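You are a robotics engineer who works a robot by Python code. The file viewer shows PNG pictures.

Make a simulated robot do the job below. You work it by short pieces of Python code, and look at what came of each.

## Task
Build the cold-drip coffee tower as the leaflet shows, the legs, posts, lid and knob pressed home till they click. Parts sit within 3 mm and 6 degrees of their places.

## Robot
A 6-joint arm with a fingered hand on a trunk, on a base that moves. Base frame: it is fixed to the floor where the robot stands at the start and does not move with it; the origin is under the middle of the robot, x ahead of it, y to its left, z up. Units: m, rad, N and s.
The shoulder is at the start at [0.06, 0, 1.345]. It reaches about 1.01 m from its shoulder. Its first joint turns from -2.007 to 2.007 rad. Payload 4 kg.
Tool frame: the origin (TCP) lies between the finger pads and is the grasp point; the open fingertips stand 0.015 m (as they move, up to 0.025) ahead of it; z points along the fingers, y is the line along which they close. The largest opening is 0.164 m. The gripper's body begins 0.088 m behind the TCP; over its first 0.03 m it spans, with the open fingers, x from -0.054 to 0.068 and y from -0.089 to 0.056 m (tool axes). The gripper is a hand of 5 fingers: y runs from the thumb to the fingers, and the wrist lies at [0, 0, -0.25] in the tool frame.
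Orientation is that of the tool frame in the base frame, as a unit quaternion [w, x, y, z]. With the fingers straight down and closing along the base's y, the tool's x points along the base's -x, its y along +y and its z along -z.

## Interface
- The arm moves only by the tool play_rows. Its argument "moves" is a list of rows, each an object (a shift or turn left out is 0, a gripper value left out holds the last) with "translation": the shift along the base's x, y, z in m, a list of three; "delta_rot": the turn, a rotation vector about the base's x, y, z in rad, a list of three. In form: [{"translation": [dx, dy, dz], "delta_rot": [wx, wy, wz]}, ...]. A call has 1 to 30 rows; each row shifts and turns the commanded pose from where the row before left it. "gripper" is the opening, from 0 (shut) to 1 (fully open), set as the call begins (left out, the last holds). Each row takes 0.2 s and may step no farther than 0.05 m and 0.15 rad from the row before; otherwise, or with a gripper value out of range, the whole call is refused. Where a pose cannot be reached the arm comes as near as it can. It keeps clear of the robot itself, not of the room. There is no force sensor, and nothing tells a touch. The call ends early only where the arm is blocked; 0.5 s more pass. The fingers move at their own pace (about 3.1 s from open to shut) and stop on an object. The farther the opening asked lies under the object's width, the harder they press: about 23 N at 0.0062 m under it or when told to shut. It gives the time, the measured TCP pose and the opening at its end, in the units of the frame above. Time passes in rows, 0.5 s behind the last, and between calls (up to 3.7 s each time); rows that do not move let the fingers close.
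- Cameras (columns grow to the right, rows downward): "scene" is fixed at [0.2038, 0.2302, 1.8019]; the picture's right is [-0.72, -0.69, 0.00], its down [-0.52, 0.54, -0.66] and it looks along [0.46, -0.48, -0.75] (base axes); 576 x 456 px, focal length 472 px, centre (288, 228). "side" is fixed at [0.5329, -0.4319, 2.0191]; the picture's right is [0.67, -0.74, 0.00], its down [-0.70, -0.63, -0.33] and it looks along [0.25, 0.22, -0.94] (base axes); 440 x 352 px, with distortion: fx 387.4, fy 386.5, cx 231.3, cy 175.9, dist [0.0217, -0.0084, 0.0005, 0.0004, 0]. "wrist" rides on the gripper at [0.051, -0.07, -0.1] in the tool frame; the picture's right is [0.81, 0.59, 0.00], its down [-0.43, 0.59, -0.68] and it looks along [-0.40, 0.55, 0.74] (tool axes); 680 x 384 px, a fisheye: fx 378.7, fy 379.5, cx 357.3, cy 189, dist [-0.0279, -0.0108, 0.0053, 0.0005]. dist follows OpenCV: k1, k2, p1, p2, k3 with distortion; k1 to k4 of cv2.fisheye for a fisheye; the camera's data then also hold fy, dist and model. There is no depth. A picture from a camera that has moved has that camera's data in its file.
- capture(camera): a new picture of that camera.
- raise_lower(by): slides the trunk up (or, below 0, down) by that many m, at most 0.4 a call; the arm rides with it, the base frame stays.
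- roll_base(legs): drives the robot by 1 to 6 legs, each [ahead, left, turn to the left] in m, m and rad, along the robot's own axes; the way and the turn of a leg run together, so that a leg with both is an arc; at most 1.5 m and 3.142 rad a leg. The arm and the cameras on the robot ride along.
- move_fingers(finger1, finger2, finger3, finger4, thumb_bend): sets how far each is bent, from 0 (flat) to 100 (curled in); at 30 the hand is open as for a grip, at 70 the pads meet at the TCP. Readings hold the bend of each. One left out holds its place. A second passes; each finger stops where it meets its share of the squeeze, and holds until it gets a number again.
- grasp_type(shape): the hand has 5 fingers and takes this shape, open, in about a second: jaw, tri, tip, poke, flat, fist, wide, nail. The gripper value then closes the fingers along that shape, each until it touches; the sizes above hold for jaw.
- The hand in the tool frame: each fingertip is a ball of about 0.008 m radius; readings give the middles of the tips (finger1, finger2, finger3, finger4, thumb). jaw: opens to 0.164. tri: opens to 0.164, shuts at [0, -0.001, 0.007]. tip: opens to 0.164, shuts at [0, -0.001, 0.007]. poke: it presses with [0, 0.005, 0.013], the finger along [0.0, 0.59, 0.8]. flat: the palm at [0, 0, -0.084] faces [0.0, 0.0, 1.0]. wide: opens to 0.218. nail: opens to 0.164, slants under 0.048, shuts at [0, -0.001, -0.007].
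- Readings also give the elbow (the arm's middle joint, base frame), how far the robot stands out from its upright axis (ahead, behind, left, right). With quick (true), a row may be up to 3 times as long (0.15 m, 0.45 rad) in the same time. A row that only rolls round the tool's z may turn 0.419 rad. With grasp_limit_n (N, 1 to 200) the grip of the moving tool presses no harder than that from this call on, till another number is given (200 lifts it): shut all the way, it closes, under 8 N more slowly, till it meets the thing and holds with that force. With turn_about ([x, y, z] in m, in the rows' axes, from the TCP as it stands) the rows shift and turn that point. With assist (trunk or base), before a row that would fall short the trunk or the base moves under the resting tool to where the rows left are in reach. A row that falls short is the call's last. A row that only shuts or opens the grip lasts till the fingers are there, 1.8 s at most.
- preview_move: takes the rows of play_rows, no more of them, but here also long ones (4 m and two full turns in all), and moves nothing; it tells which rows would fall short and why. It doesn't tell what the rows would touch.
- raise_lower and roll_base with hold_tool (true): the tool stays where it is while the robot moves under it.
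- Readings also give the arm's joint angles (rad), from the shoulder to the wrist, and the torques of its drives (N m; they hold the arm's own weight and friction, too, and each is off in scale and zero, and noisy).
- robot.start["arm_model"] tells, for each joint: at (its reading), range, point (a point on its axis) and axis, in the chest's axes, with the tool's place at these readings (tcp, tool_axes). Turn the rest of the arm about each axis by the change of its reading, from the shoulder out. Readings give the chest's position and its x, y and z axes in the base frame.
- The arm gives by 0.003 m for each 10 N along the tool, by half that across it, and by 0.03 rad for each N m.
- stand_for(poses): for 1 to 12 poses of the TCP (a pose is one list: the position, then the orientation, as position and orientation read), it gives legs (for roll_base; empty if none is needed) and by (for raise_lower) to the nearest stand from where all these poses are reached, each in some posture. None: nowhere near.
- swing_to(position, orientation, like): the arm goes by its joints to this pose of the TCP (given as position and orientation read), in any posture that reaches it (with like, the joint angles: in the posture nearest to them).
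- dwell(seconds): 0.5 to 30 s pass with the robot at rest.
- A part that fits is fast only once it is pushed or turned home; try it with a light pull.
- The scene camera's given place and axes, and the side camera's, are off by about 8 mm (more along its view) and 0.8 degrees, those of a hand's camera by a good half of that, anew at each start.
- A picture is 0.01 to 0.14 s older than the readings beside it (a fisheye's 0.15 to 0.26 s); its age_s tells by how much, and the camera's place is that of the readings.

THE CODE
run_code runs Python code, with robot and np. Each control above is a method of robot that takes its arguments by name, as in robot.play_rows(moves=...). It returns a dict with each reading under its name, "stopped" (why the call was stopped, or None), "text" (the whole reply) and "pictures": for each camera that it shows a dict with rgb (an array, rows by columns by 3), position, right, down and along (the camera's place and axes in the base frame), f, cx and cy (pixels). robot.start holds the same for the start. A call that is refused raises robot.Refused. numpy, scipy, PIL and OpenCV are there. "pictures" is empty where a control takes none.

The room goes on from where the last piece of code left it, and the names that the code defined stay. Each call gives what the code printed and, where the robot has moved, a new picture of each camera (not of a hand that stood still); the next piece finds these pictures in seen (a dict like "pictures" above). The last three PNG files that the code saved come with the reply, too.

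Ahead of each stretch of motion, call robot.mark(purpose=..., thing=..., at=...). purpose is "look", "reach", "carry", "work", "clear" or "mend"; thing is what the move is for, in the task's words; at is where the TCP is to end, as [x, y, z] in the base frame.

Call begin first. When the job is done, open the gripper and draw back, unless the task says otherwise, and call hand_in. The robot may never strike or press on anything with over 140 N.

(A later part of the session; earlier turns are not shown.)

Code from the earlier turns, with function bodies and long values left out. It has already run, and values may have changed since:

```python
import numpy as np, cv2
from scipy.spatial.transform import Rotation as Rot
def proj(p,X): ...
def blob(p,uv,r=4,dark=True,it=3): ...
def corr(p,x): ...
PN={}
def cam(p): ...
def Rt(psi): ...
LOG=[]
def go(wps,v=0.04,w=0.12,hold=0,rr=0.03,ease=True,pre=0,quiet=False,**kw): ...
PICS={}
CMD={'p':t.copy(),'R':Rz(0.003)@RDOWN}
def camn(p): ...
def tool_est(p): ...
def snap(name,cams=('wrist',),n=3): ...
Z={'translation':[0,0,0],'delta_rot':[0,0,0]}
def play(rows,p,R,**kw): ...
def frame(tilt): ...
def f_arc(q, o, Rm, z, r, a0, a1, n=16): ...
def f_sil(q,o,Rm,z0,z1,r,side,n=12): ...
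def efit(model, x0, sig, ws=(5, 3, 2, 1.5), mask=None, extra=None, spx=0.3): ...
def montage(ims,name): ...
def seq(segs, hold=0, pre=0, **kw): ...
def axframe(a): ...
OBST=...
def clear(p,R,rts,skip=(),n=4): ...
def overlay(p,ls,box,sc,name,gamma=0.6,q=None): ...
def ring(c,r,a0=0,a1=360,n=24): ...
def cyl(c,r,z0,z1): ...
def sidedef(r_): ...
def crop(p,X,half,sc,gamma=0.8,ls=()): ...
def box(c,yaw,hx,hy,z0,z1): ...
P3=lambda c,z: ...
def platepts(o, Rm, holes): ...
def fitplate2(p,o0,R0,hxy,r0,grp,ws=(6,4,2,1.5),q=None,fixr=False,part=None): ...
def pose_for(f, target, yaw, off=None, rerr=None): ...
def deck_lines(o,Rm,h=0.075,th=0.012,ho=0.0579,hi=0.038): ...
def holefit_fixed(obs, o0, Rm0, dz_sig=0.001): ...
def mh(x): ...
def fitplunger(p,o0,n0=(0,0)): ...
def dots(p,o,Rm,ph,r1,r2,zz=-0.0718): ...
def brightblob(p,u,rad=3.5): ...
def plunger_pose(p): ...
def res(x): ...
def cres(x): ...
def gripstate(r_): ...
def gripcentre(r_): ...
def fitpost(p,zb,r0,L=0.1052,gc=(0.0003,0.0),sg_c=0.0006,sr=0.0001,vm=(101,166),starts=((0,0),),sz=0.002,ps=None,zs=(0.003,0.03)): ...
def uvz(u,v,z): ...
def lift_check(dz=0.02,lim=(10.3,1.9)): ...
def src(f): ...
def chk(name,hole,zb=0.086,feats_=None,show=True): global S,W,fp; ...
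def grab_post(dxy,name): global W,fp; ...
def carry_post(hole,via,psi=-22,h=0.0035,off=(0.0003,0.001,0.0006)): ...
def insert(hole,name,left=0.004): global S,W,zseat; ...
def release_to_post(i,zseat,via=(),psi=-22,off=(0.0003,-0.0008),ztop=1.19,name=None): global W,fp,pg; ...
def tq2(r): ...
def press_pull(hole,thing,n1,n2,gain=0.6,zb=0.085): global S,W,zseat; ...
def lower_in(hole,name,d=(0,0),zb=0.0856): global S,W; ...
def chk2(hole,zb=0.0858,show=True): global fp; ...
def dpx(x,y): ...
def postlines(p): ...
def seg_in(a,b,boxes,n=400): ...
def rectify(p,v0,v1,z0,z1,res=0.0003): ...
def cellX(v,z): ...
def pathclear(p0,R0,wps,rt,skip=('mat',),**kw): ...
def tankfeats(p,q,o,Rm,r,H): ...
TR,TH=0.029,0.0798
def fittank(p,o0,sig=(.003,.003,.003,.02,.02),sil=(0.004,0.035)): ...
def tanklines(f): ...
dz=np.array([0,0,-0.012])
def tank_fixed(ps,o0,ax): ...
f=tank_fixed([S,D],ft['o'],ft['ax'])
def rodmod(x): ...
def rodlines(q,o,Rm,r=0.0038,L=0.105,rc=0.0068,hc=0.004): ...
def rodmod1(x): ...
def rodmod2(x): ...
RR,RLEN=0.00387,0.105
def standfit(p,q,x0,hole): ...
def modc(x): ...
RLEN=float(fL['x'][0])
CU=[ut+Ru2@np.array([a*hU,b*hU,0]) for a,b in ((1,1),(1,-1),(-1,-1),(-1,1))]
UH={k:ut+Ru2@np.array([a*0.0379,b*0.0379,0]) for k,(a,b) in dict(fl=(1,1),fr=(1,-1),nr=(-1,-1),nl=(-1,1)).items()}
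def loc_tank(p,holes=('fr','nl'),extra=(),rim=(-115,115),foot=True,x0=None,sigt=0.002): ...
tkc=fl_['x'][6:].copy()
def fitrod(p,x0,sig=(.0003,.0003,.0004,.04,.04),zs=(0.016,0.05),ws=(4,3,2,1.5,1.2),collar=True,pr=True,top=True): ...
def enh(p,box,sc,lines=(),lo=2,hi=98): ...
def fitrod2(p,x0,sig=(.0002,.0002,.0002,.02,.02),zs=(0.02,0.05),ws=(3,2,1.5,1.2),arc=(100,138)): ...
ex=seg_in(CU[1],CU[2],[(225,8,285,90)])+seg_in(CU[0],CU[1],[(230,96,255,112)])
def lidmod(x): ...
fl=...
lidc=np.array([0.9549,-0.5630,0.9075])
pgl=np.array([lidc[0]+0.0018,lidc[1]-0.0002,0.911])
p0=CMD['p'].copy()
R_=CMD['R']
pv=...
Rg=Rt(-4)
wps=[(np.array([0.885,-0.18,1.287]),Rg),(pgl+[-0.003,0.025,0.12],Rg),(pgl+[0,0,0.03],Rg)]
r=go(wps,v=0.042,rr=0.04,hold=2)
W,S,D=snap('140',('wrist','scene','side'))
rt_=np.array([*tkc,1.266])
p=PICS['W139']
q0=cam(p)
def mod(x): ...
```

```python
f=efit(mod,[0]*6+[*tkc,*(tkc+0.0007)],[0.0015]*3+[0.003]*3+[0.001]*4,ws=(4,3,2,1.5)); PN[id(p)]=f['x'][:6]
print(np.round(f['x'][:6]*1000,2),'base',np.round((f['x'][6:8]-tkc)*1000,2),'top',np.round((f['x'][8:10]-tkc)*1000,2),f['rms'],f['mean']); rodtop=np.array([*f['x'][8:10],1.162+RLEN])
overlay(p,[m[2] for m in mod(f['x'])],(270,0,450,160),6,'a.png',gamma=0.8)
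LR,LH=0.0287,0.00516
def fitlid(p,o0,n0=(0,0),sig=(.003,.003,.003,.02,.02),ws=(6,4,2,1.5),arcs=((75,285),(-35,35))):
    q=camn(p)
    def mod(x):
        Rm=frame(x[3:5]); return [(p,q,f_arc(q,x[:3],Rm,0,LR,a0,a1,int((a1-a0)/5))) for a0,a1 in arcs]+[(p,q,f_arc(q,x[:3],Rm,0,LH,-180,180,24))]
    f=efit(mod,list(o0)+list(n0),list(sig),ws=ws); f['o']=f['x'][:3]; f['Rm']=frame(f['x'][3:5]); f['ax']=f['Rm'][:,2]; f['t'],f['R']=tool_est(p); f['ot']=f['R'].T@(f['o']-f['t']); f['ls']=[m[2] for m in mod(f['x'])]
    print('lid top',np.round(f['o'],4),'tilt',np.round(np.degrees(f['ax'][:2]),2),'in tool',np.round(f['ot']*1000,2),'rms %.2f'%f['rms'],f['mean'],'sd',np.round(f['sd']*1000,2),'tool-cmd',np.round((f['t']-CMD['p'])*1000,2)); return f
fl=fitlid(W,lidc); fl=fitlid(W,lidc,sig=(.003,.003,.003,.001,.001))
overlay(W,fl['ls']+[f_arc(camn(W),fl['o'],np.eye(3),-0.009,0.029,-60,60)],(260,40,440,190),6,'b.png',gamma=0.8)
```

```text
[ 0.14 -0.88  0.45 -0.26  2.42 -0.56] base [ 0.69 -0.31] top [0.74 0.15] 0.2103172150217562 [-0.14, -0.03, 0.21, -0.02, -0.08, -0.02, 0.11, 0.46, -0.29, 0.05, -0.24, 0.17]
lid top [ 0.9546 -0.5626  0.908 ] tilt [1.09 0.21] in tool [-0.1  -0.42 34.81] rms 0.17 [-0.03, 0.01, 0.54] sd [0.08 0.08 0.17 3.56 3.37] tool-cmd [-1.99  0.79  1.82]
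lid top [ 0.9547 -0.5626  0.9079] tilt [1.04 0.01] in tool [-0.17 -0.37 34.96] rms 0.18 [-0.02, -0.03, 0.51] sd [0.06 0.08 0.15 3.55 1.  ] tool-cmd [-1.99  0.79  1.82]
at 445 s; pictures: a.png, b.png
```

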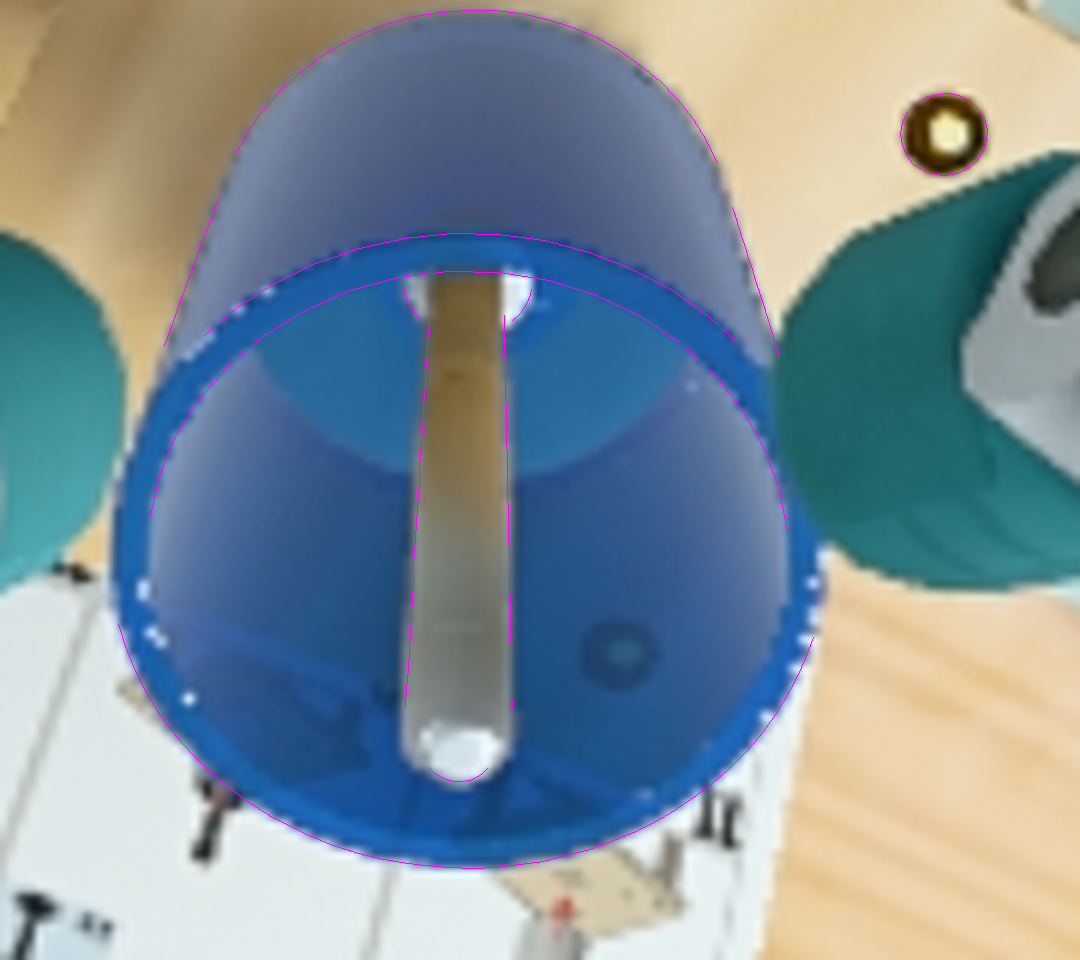

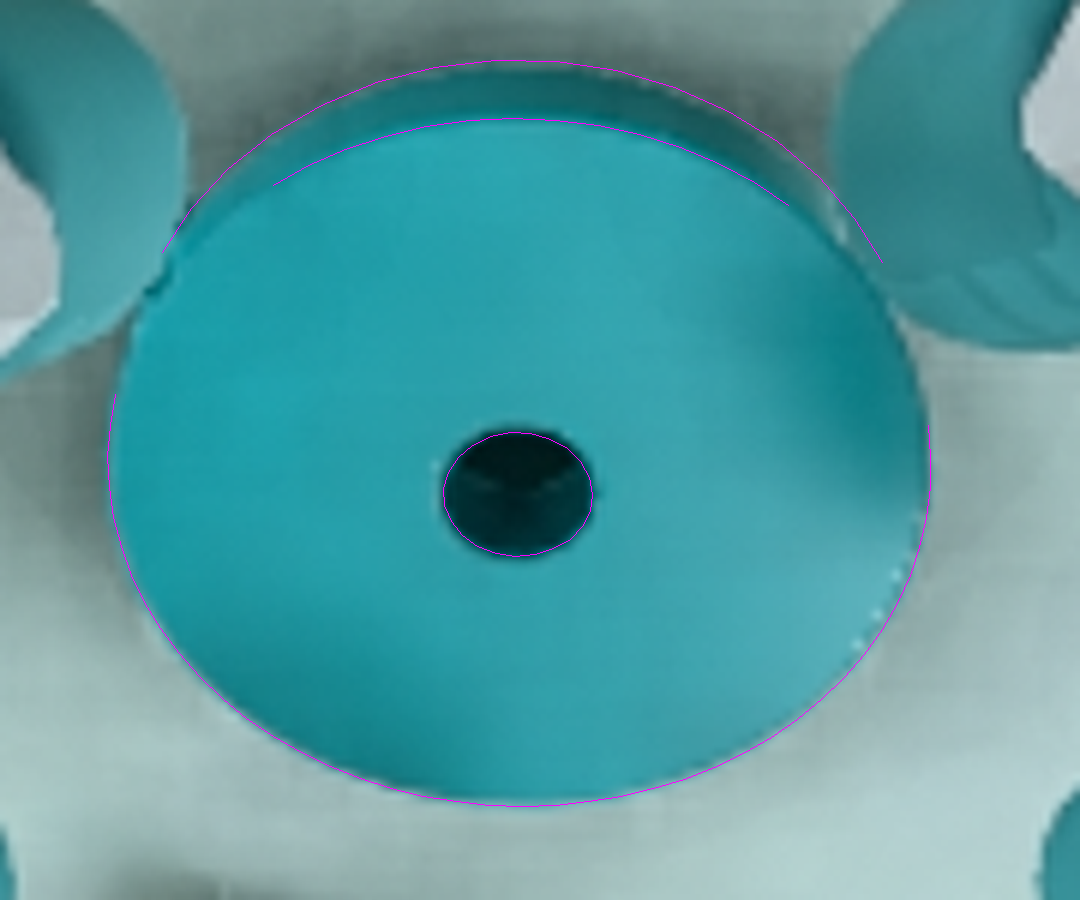

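```python
LH=0.00535
pc=np.array([CMD['p'][0]-0.0001,CMD['p'][1]-0.0002,0.9102])
r=go([(pc,CMD['R'])],v=0.009,hold=2); sidedef(r)
W,S=snap('141',('wrist','scene'))
fl=fitlid(W,fl['o'],arcs=((80,280),(-25,25)))
overlay(W,fl['ls']+[f_arc(camn(W),fl['o'],np.eye(3),-0.0085,0.029,-60,60)],(220,40,480,260),4,'b.png',gamma=0.8)
# scale from the two heights: the same circle seen from both
p1=PICS['W140']; q1_=camn(p1); q2_=camn(W)
def mod(x):
    o=x[:3]; I=np.eye(3); F=[]
    for p,q in ((p1,q1_),(W,corr(q2_,np.r_[x[5:8],0,0,0]))):
        F+=[(p,q,f_arc(q,o,I,0,x[3],80,280,40)),(p,q,f_arc(q,o,I,0,x[4],-180,180,24)),(p,q,f_arc(q,o,I,0,x[3],-25,25,10))]
    return F
f=efit(mod,list(fl['o'])+[LR,LH,0,0,0],[.003]*3+[.001,.001]+[0.0007]*3,ws=(3,2,1.5)); print(np.round(f['x']*1000,2),np.round(f['sd']*1000,2),f['rms'],f['mean'])
```

```text
t 446.5 cmd [ 0.9566 -0.5634  0.9102] read-cmd [-1.4 -0.   0.9] rot [ 6.1  3.8 -6.2] gap 0.0697
   bend [53.0, 53.0, 53.0, 53.0, 53.0] tq [-1.11, -29.2, -0.3, -7.89, -0.06, -0.05, -0.03] q [0.333, 1.367, 0.0, 1.035, 0.003, 0.745, -1.831] chest [0.2788, -0.3488, 1.3992]
   r [41.5 43.3 42.9 43.  43.2] side [ 0.2  0.8 -1.1 -0.4 -0.3] z [7.3 6.9 7.  6.3 6.5]
   snap 141 cam-cmd [-1.1 -0.3  1.4] rot [ 5.3  3.7 -6.3]
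lid top [ 0.9553 -0.5641  0.9087] tilt [-0.06  0.07] in tool [ 0.03 -0.58  2.65] rms 0.21 [-0.03, -0.06, 0.08] sd [0.1  0.1  0.16 3.28 2.83] tool-cmd [-1.24 -0.14  1.17]
[ 954.06 -563.23  909.14   28.26    5.33    1.44    0.11    1.59] [0.89 0.98 2.05 0.44 0.09 0.05 0.34 0.42] 0.18820016105683818 [-0.01, 0.07, -0.14, 0.05, -0.03, -0.05]
at 447 s; pictures: scene, wrist, side, b.png
```

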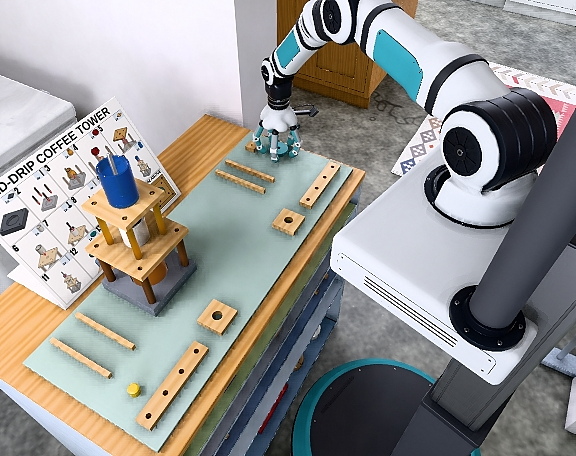

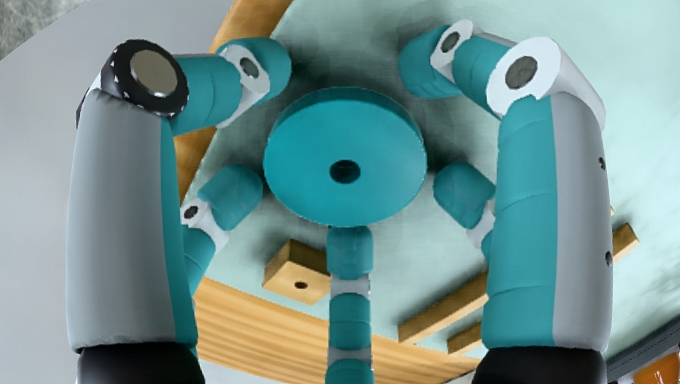

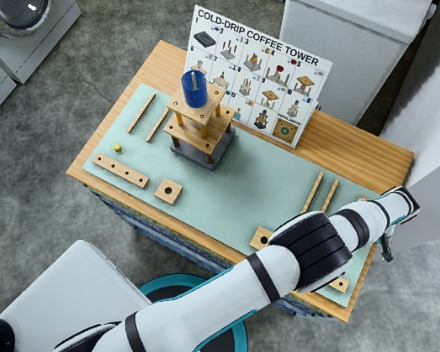

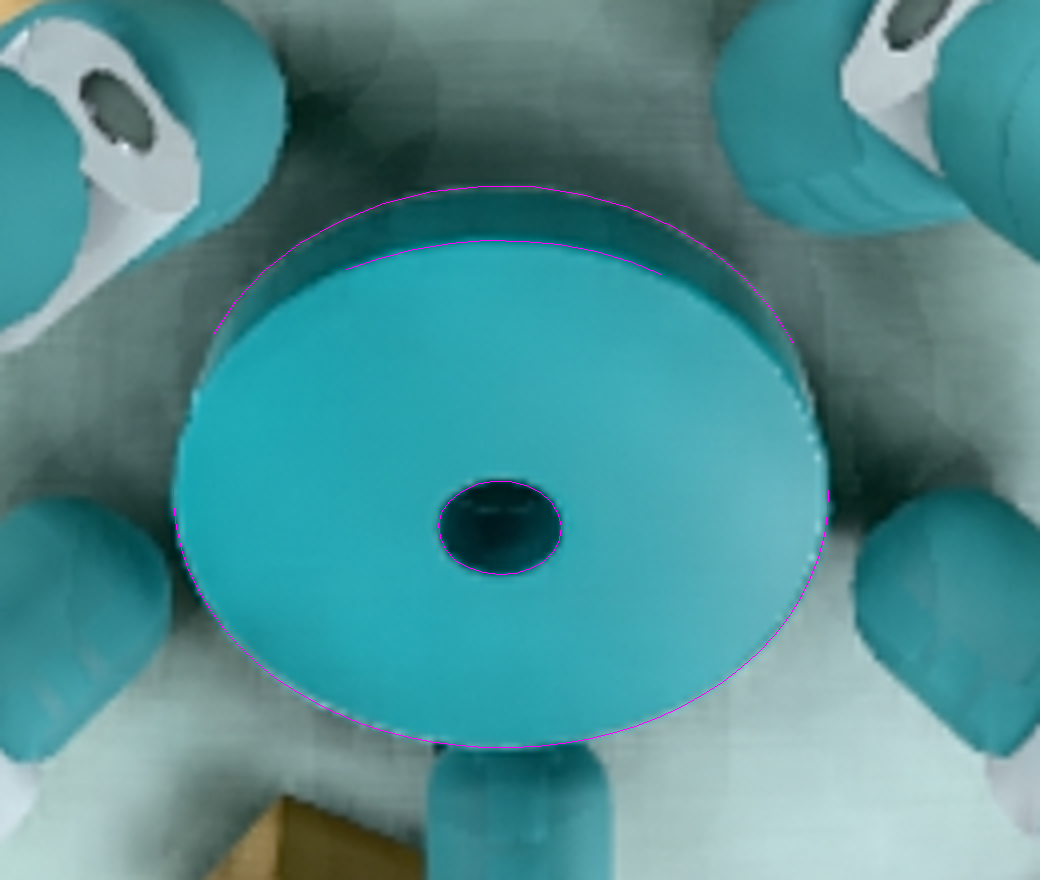

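```python
r=play([Z]*4,CMD['p'],CMD['R'],gripper=0,grasp_limit_n=10); sidedef(r); print(gripcentre(r))
rr,sd=gripstate(r)
if rr.min()>31 and rr.max()<38:
    robot.mark(purpose='carry',thing='lid',at=[float(tkc[0]),float(tkc[1]),1.251])
    r=go([(CMD['p']+[0,0,0.025],CMD['R'])],v=0.007,hold=2); sidedef(r); print(gripcentre(r))
W,S=snap('142',('wrist','scene'))
t,R=tool_est(W)
fl=fitlid(W,t+R@fl['ot'],arcs=((65,92),(-92,-65),(128,162),(-162,-128),(-25,25)))
overlay(W,fl['ls']+[f_arc(camn(W),fl['o'],fl['Rm'],-0.0085,0.029,-35,35)],(220,40,480,260),4,'b.png',gamma=0.8)
crop(S,fl['o'],25,14).save('a.png')
```

```text
t 448.5 cmd [ 0.9566 -0.5634  0.9102] read-cmd [-1.4 -0.   0.9] rot [ 6.1  3.8 -6.2] gap 0.0532
   bend [58.0, 58.0, 57.0, 57.0, 57.0] tq [-0.75, -28.82, -0.08, -8.28, 0.0, 0.04, -0.07] q [0.333, 1.365, 0.0, 1.035, 0.003, 0.745, -1.831] chest [0.2789, -0.3488, 1.3992]
   r [32.5 33.  34.7 34.9 34.1] side [-0.3  0.3 -0.2  1.3  0. ] z [6.5 5.1 5.9 6.3 5.7]
[-0.0013 -0.    ]
t 450.0 cmd [ 0.9566 -0.5634  0.9352] read-cmd [-2.5 -0.7 -0.2] rot [ 6.1  3.8 -6.2] gap 0.0527
   bend [58.0, 58.0, 57.0, 57.0, 57.0] tq [-0.92, -28.31, -0.29, -8.48, -0.03, 0.14, -0.08] q [0.337, 1.3, 0.0, 1.093, 0.003, 0.752, -1.833] chest [0.2788, -0.3488, 1.3992]
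   r [32.5 33.6 34.7 35.1 34.1] side [-0.3 -0.6 -0.2 -0.7  0. ] z [6.5 5.6 5.9 6.8 5.7]
[-0.0013  0.0001]
   snap 142 cam-cmd [-3.2 -1.4  0.7] rot [ 3.2  4.4 -8. ]
lid top [ 0.953  -0.5651  0.9331] tilt [-0.11  0.35] in tool [ 0.71 -0.71  2.36] rms 0.20 [0.02, -0.01, 0.05, 0.06, -0.23, 0.19] sd [0.1  0.09 0.17 3.66 3.46] tool-cmd [-2.87 -1.04  0.24]
at 450 s; pictures: scene, wrist, side, b.png, a.png
```

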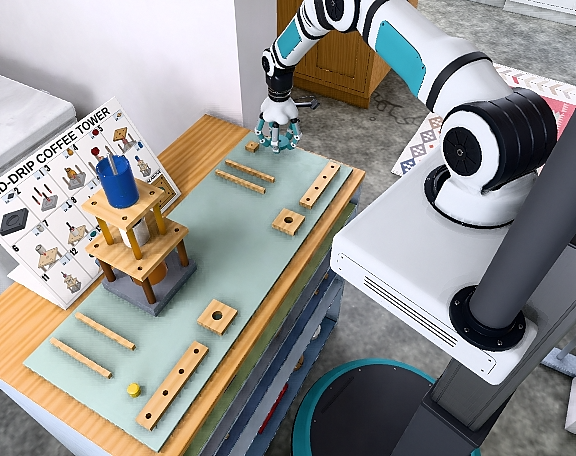

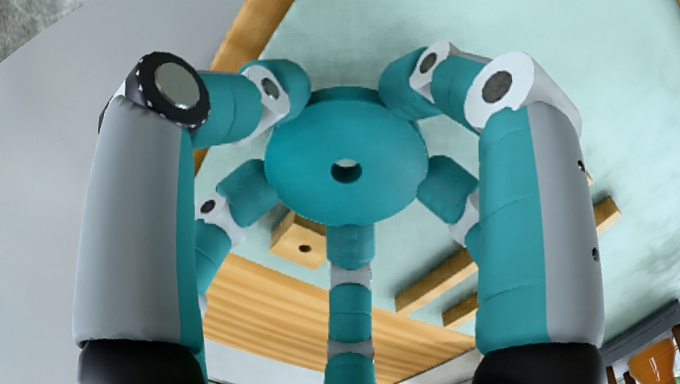

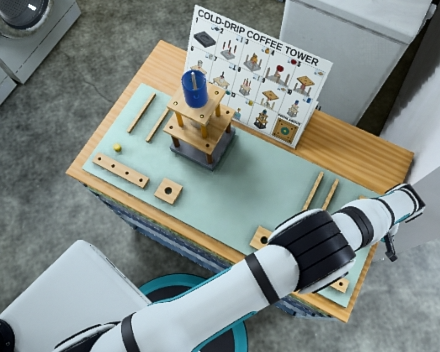

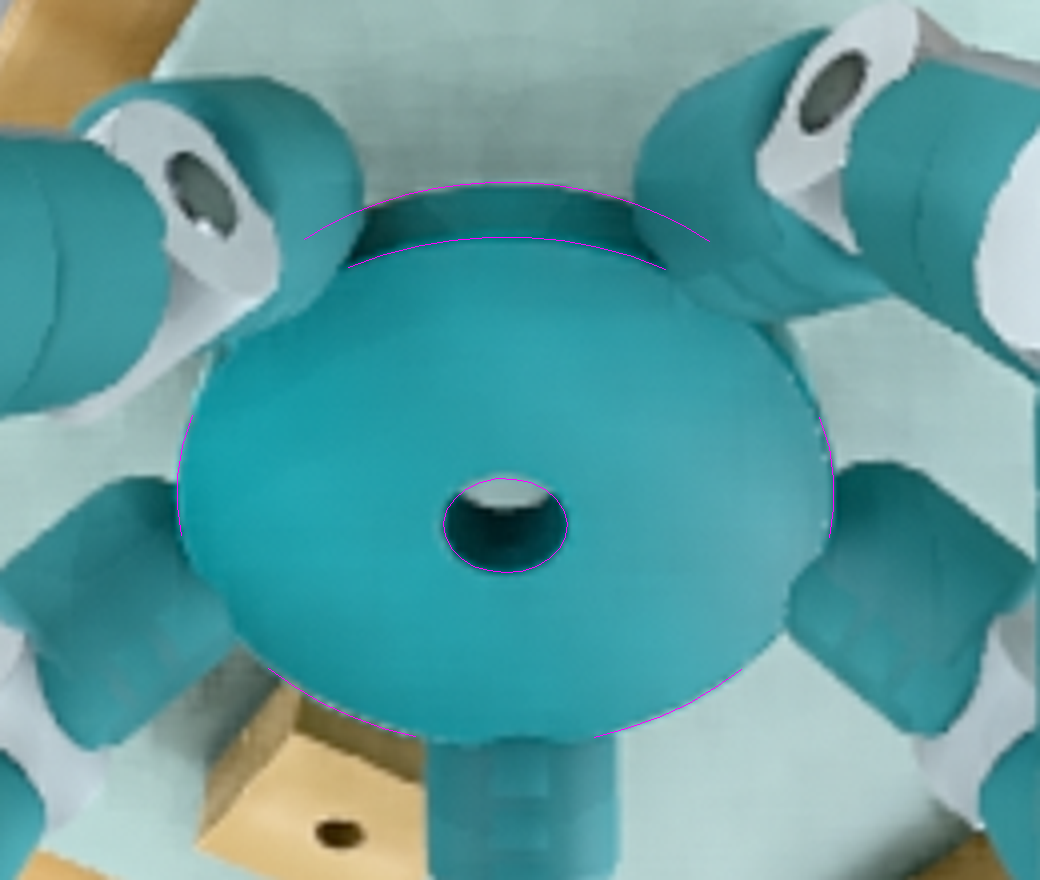

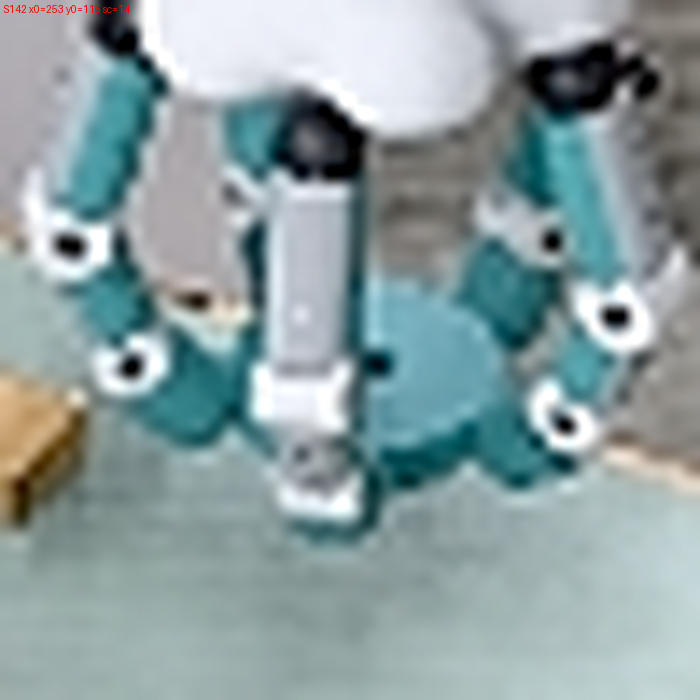

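```python
LR,LH=0.0289,0.00539
LARC=((65,92),(-92,-65),(128,162),(-162,-128),(-25,25))
fl=fitlid(W,fl['o'],arcs=LARC)
Rg=Rot.from_rotvec([-0.001,-0.003,0]).as_matrix()@Rt(-4); p0=CMD['p'].copy()
ph=np.array([*(tkc+[0.0003,0]),1.2865])-Rg@fl['ot']-np.array([-0.0016,0.0,0.0004]); print(ph)
wps=[(p0+[-0.005,0.025,0.09],Rg),(np.array([0.885,-0.18,1.305]),Rg),(ph+[0.003,-0.015,0.022],Rg),(ph+[0,0,0.01],Rg)]
print(pathclear(p0,CMD['R'],wps,0.034,v=0.036,rr=0.03))
r=seq([(wps,dict(v=0.036,rr=0.03)),([(ph,Rg)],dict(v=0.005))],hold=3); sidedef(r)
W,S,D=snap('143',('wrist','scene','side'))
t,R=tool_est(W); fl=fitlid(W,t+R@fl['ot'],arcs=LARC)
overlay(W,fl['ls']+tanklines(dict(o=np.array([*tkc,1.159]),Rm=np.eye(3)))+[ring(UH[k],0.0049) for k in UH],(170,0,530,240),3,'a.png',gamma=0.8)
montage([crop(S,rt_-[0,0,0.0],30,10,ls=[ring(fl['o'],LR,n=48),ring([*tkc,1.2388],TR,n=48)]),crop(D,rt_-[0,0,0.0],30,10,ls=[ring(fl['o'],LR,n=48),ring([*tkc,1.2388],TR,n=48)])],'c.png')
```

```text
lid top [ 0.9534 -0.5646  0.9324] tilt [-0.11  0.35] in tool [ 0.35 -0.25  3.06] rms 0.19 [0.02, -0.01, 0.06, 0.06, -0.23, 0.18] sd [0.1  0.1  0.17 3.66 3.46] tool-cmd [-2.87 -1.04  0.24]
[ 0.8542 -0.0303  1.2892]
[('rodstand', 44.8), ('rodstand', 74.3), ('rodstand', 104.9), ('bat1', 129.1), ('bat1', 147.3), ('bat1', 168.8), ('bat0', 190.2), ('leaflet', 200.4), ('leaflet', 211.2), ('udeck', 204.7), ('udeck', 185.0), ('udeck', 168.7), ('tank', 146.1), ('tank', 127.1), ('tank', 110.1), ('tank', 95.0), ('tank', 75.2), ('rod', 50.7), ('rod', 30.8), ('rod', 29.7), ('rod', 29.1)]
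t 456.3 cmd [ 0.8542 -0.0303  1.2892] read-cmd [-1.9 -1.   1.9] rot [ 3.1  4.9 -0.2] gap 0.0529
   bend [58.0, 58.0, 57.0, 57.0, 57.0] tq [-0.3, -23.01, -0.21, -9.86, 0.08, 0.03, -0.13] q [-0.55, 0.562, 0.0, 1.445, 0.003, 1.133, -0.953] chest [0.2777, -0.3452, 1.4005]
   r [32.5 33.6 34.7 34.  34.1] side [-0.3 -0.6 -0.2  1.   0. ] z [6.5 5.6 5.9 6.6 5.7]
   snap 143 cam-cmd [-3.  -0.7  2.3] rot [4.1 3.4 0.1]
lid top [ 0.8516 -0.0316  1.2885] tilt [0.79 0.89] in tool [ 0.15 -0.4   2.77] rms 0.30 [0.13, -0.07, -0.02, 0.02, -0.18, 0.44] sd [0.09 0.1  0.16 3.58 3.34] tool-cmd [-2.48 -0.86  2.14]
at 456 s; pictures: scene, wrist, side, a.png, c.png
```

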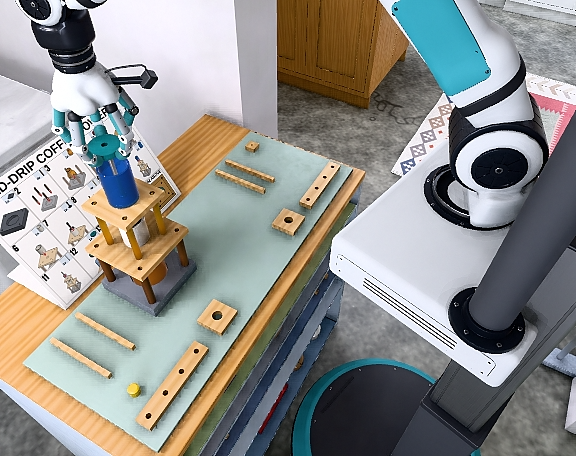

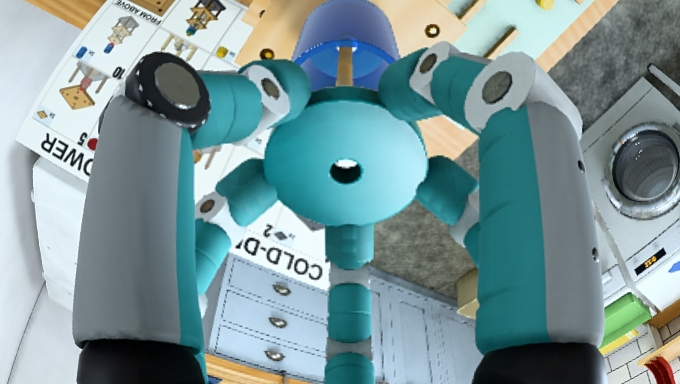

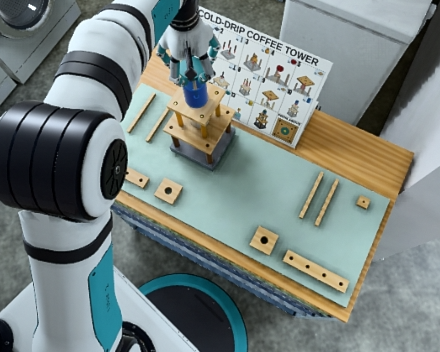

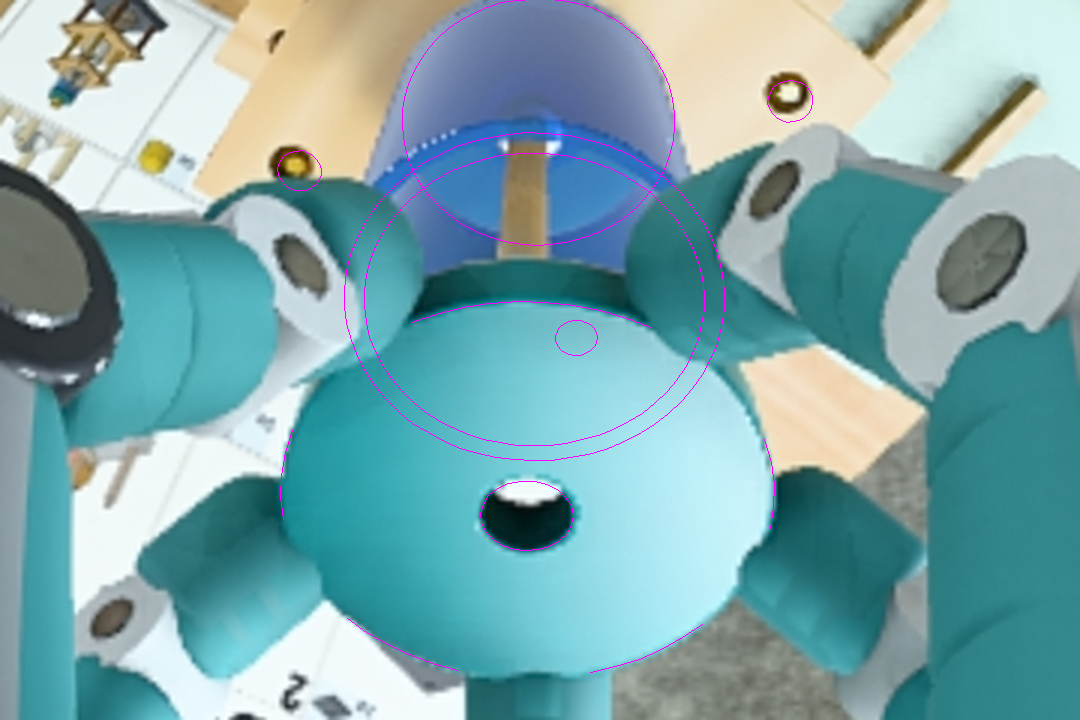

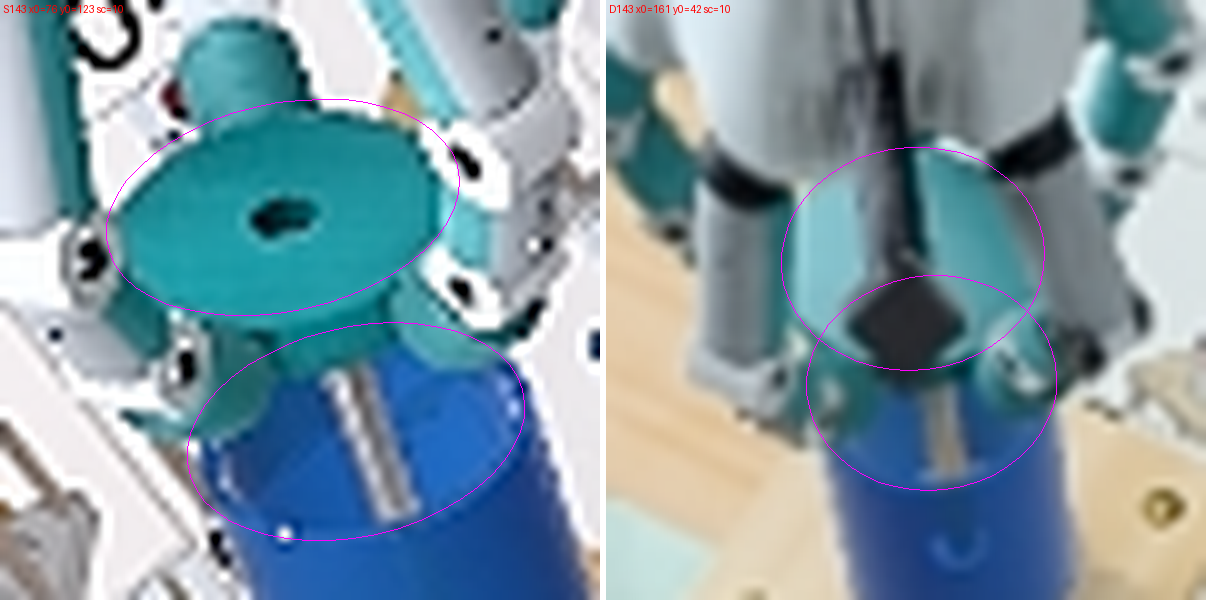

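```python
def loc2(p,fn,sig=(0.002,0.003),ws=(7,5,3,2,1.5)):
    q0=cam(p); f=efit(lambda x:[(p,corr(q0,x),X) for X in fn(corr(q0,x))],np.zeros(6),[sig[0]]*3+[sig[1]]*3,ws=ws); PN[id(p)]=f['x']; f['ls']=fn(camn(p))
    t,R=tool_est(p); print('loc',np.round(f['x']*1000,2),'rms %.2f'%f['rms'],f['mean'],'tool-cmd',np.round((t-CMD['p'])*1000,2),np.round(Rot.from_matrix(R@CMD['R'].T).as_rotvec()*1000,1)); return f
tk0=np.array([*tkc,1.159]); I=np.eye(3); rb=np.array([tkc[0]+0.0007,tkc[1]-0.0002,1.162])
def fn(q): return [ring(UH['nl'],0.0049),f_arc(q,UH['fr'],I,0,0.0049,-110,110,14),f_arc(q,tk0,I,TH,TR,-45,45,18),f_arc(q,tk0,I,0,TR,35,80,10),f_arc(q,tk0,I,0,TR,-80,-35,10)]+[f_sil(q,tk0,I,0.01,0.04,TR,s,10) for s in (1,-1)]+[f_sil(q,rb,I,0.016,0.055,RR,s,14) for s in (1,-1)]
f=loc2(W,fn)
t,R=tool_est(W); fl=fitlid(W,t+R@fl['ot'],arcs=LARC)
print('lid-tank axis',np.round((fl['o'][:2]-tkc)*1000,2),'lid-rod top',np.round((fl['o']-rodtop)*1000,2))
overlay(W,f['ls']+fl['ls'],(230,0,470,230),4,'a.png',gamma=0.8)
# fixed cameras: lid's hole against the rod
for p in (S,):
    q=cam(p); u=blob(p,proj(q,fl['o'])[0],4.5,it=4); print(u-proj(q,fl['o'])[0])
```

```text
loc [ 1.35  0.17  3.1   0.79  1.78 -3.21] rms 0.18 [-0.22, -0.04, 0.11, -0.14, 0.1, 0.14, -0.01, 0.03, 0.04] tool-cmd [-1.88  1.64  0.06] [ 4.9  4.2 -3.6]
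lid top [ 0.8522 -0.029   1.2864] tilt [0.81 0.83] in tool [ 0.15 -0.4   2.76] rms 0.30 [0.13, -0.07, -0.02, 0.02, -0.18, 0.44] sd [0.09 0.1  0.16 3.58 3.34] tool-cmd [-1.88  1.64  0.06]
lid-tank axis [0.19 1.49] lid-rod top [-0.55  1.34 20.5 ]
[ 0.7918 -0.2433]
at 456 s; pictures: a.png
```

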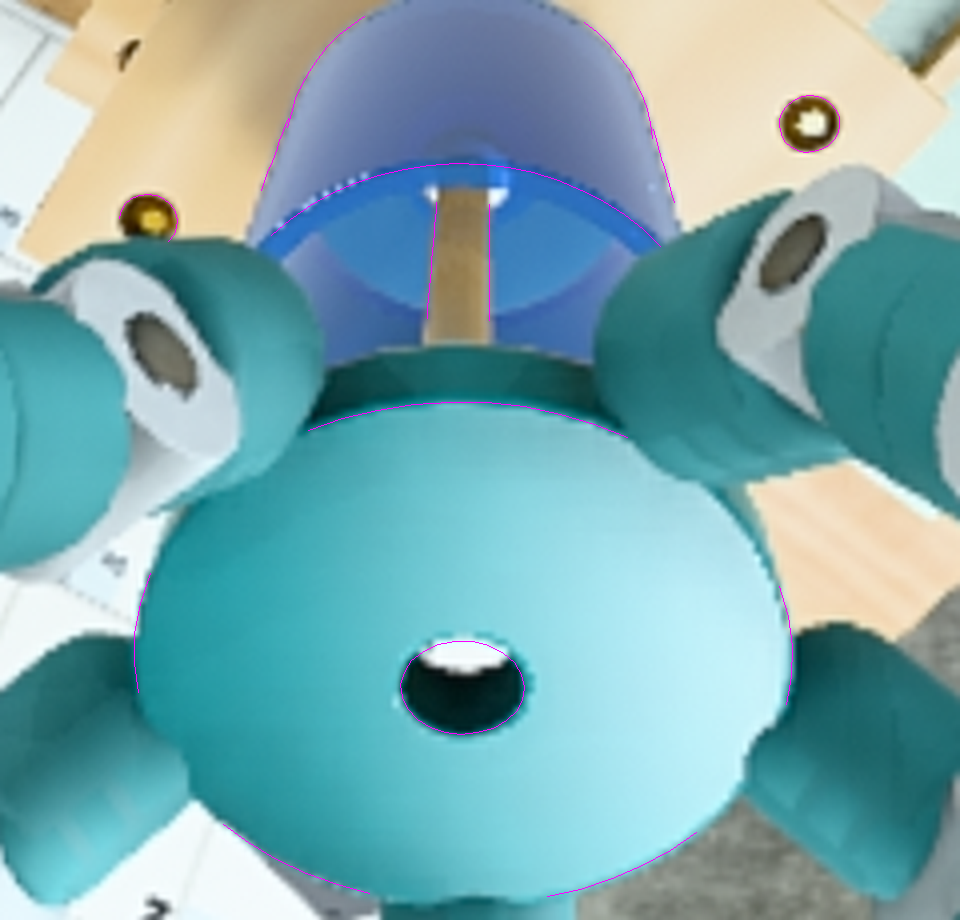

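```python
p0=CMD['p'].copy(); R_=CMD['R']; t0=tq2(LOG[-1]); d=np.array([0.0001,-0.001,0])
r=go([(p0+d+[0,0,-0.004],R_),(p0+d+[0,0,-0.0158],R_)],v=0.004,rr=0.001); sidedef(r)
if tq2(r)-t0<1.5:
    r=go([(p0+d+[0,0,-0.028],R_)],v=0.004,hold=2); sidedef(r)
else: r=play([Z],CMD['p'],R_)
W,S,D=snap('144',('wrist','scene','side'))
def fn(q): return [ring(UH['nl'],0.0049),f_arc(q,tk0,I,TH,TR,-18,18,10),f_arc(q,tk0,I,0,TR,-70,70,24)]+[f_sil(q,tk0,I,0.008,0.025,TR,s,8) for s in (1,-1)]+ex
q=camn(W); ex=seg_in(CU[1],CU[2],[(225,8,300,58)])
overlay(W,fn(q),(200,0,500,230),4,'a.png',gamma=0.8)
```

```text
t 457.7 cmd [ 0.8543 -0.0313  1.2734] read-cmd [-1.5 -0.3 -0.2] rot [ 1.1  5.  -0.2] gap 0.0529
   bend [58.0, 58.0, 57.0, 57.0, 57.0] tq [-0.55, -22.61, -0.28, -10.27, -0.03, 0.05, -0.08] q [-0.548, 0.579, 0.0, 1.461, 0.003, 1.1, -0.955] chest [0.2777, -0.3452, 1.4005]
   r [32.5 33.6 34.7 34.  34.1] side [-0.3 -0.6 -0.2  1.   0. ] z [6.5 5.6 5.9 6.6 5.7]
t 459.2 cmd [ 0.8543 -0.0313  1.2612] read-cmd [-1.8  1.1  1.7] rot [ 1.1  5.  -0.2] gap 0.0529
   bend [58.0, 58.0, 57.0, 57.0, 57.0] tq [-0.88, -22.55, -0.38, -10.29, -0.03, 0.07, -0.08] q [-0.55, 0.593, 0.0, 1.471, 0.003, 1.077, -0.953] chest [0.2777, -0.3452, 1.4005]
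   r [32.5 33.6 34.7 34.  34.1] side [-0.3 -0.6 -0.2  1.   0. ] z [6.5 5.6 5.9 6.6 5.7]
   snap 144 cam-cmd [-3.4 -0.2  1.4] rot [ 3.6  5.8 -0.5]
at 459 s; pictures: scene, wrist, side, a.png
```

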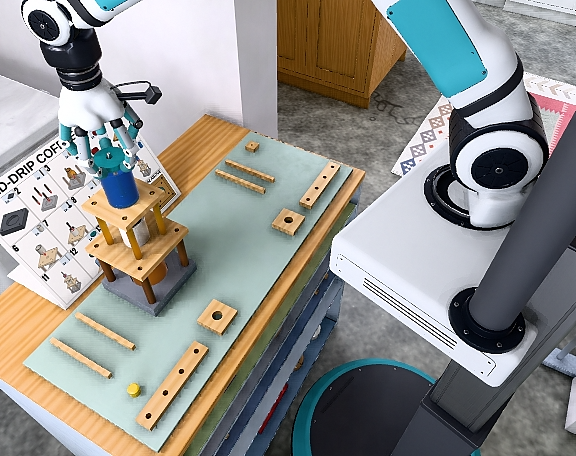

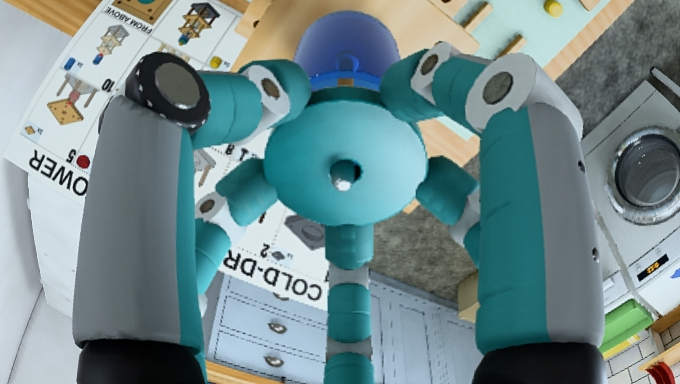

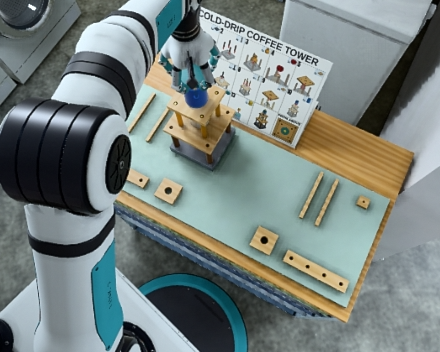

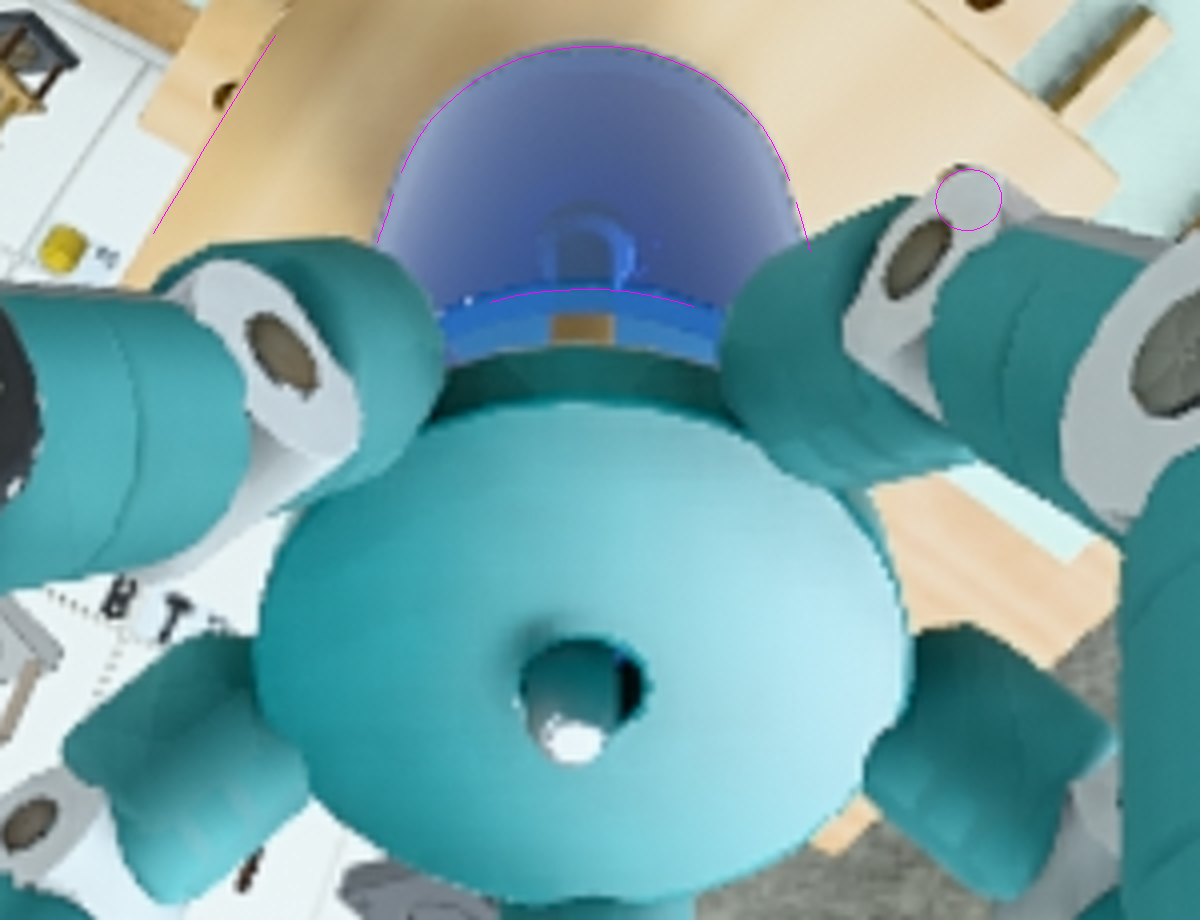

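```python
ex=seg_in(CU[1],CU[2],[(225,8,300,58)])+seg_in(CU[3],CU[0],[(460,46,480,54)])+seg_in(CU[3]+dz,CU[2]+dz,[(463,24,476,40)])
def fn(q): return [f_arc(q,tk0,I,TH,TR,-20,20,12),f_arc(q,tk0,I,TH,0.0259,-22,22,12),f_arc(q,tk0,I,0,TR,-70,70,24)]+[f_sil(q,tk0,I,0.008,0.022,TR,s,8) for s in (1,-1)]+ex
f=loc2(W,fn,ws=(4,3,2,1.5))
def fitlid2(p,f0,sig=(.0005,.0005,.001,.01,.01),arcs=LARC):
    q=camn(p); t,R=tool_est(p); o0=t+R@f0
    def mod(x):
        Rm=frame(x[3:5]); return [(p,q,f_arc(q,x[:3],Rm,0,LR,a0,a1,int((a1-a0)/4))) for a0,a1 in arcs]+[(p,q,f_arc(q,x[:3],Rm,0,LH,-100,100,16)),(p,q,f_arc(q,x[:3],Rm,-0.0083,0.029,-22,22,12))]
    f=efit(mod,list(o0)+[0,0],list(sig),ws=(3,2,1.5)); f['o']=f['x'][:3]; f['Rm']=frame(f['x'][3:5]); f['ax']=f['Rm'][:,2]; f['t'],f['R']=t,R; f['ot']=R.T@(f['o']-t); f['ls']=[m[2] for m in mod(f['x'])]
    print('lid top-axis',np.round((f['o']-[*tkc,1.2388])*1000,2),'tilt',np.round(np.degrees(f['ax'][:2]),2),'in tool',np.round(f['ot']*1000,2),'rms %.2f'%f['rms'],f['mean']); return f
fl=fitlid2(W,fl['ot'])
overlay(W,f['ls']+fl['ls'],(200,0,500,240),4,'a.png',gamma=0.8)
montage([crop(S,rt_-[0,0,0.015],28,11,ls=[ring(fl['o'],LR,n=48),ring([*tkc,1.2388],TR,n=48)]),crop(S,rt_-[0,0,0.015],28,11)],'c.png')
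```

```text
loc [ 0.78  0.32 -0.05  1.99  1.55  0.59] rms 0.19 [-0.56, 0.32, -0.05, -0.28, 0.02, -0.25, -0.02, 0.09] tool-cmd [-2.82  1.12  1.99] [ 3.1  3.  -1. ]
lid top-axis [-0.82 -0.29 21.82] tilt [0.85 0.89] in tool [ 0.31 -0.66  2.53] rms 0.35 [-0.08, -0.26, 0.2, 0.23, -0.73, 0.58, 0.22]
at 459 s; pictures: a.png, c.png
```

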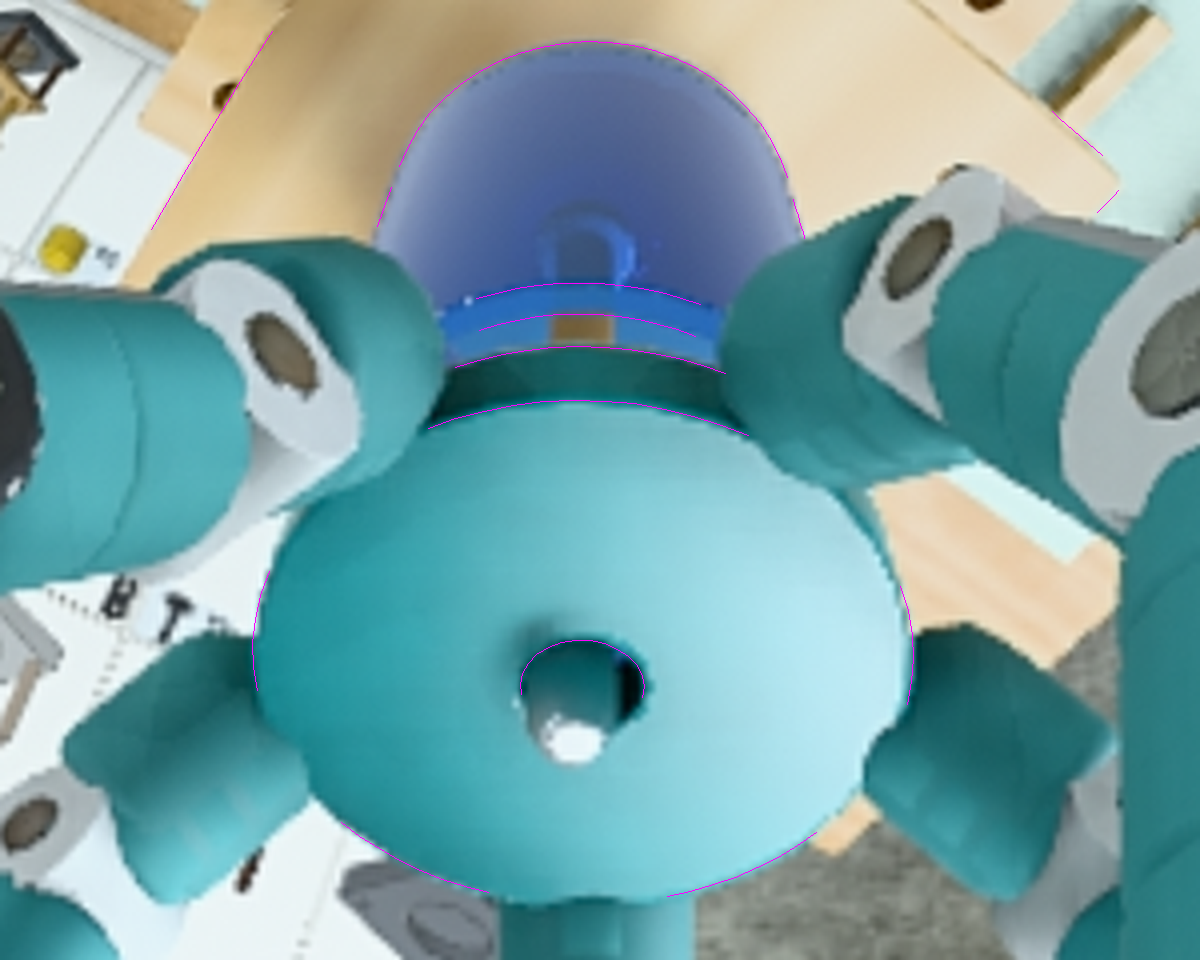

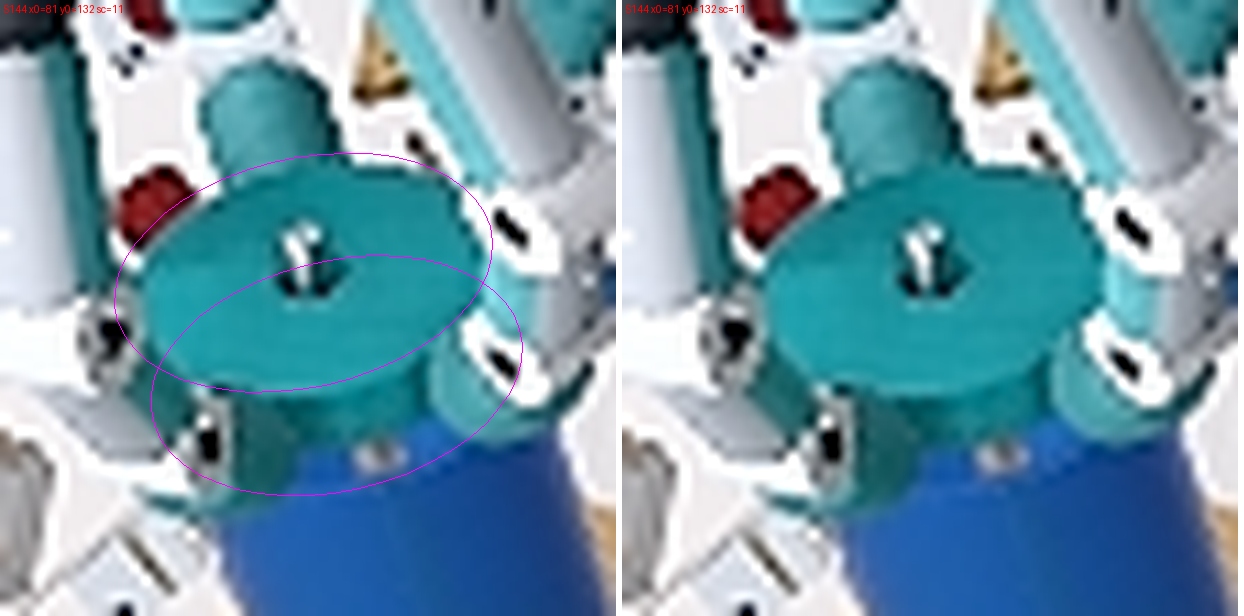

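```python
p0=CMD['p'].copy(); R_=CMD['R']; t0=tq2(LOG[-1]); d=np.array([0.0005,-0.0001,0])
r=go([(p0+d+[0,0,-0.002],R_),(p0+d+[0,0,-0.0088],R_)],v=0.003,rr=0.0005,hold=2); sidedef(r)
W,S,D=snap('145',('wrist','scene','side'))
def lidcheck():
    global fl
    q=camn(W)
    globals()['q']=q
    ex=seg_in(CU[1],CU[2],[(225,8,300,58)])+seg_in(CU[3]+dz,CU[2]+dz,[(468,28,484,46)])
    def fn(q): return [f_arc(q,tk0,I,0,TR,-70,70,24)]+[f_sil(q,tk0,I,0.004,0.014,TR,s,6) for s in (1,-1)]+ex+([f_arc(q,tk0,I,TH,TR,-20,20,12)] if RIM else [])
    f=loc2(W,fn,ws=(5,3,2,1.5)); fl=fitlid2(W,fl['ot'])
    montage([overlay(W,f['ls']+fl['ls'],(290,0,410,220),5,None,gamma=0.8),overlay(W,[],(290,0,410,220),5,None,gamma=0.8)],'a.png')
    montage([crop(S,rt_-[0,0,0.02],28,11,ls=[ring([*tkc,1.2388],TR,n=48)]),crop(S,rt_-[0,0,0.02],28,11)],'c.png')
RIM=True; lidcheck()
```

```text
t 460.7 cmd [ 0.8548 -0.0314  1.2524] read-cmd [-1.3  0.7  1. ] rot [ 3.1  4.9 -0.2] gap 0.0528
   bend [58.0, 58.0, 57.0, 57.0, 57.0] tq [-0.57, -23.23, -0.18, -9.87, -0.1, 0.07, -0.08] q [-0.548, 0.604, 0.0, 1.478, 0.003, 1.059, -0.955] chest [0.2777, -0.3451, 1.4005]
   r [32.5 33.6 34.7 34.  34.1] side [-0.3 -0.6 -0.2  1.   0. ] z [6.5 5.6 5.9 6.6 5.7]
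   snap 145 cam-cmd [-2.9  0.4  2.3] rot [3.7 3.9 1.2]
loc [ 0.93 -3.88 -1.09 19.31  1.39  4.93] rms 0.17 [-0.01, -0.32, -0.02, -0.13, 0.01, -0.01] tool-cmd [-3.79 -0.28  1.51] [ 15.5 -11.5   3.1]
lid top-axis [-1.28 -1.83 12.49] tilt [0.08 0.31] in tool [ 0.33 -0.74  2.56] rms 0.29 [-0.11, -0.07, 0.2, 0.54, -0.5, 0.41, 0.16]
at 461 s; pictures: scene, wrist, side, a.png, c.png
```

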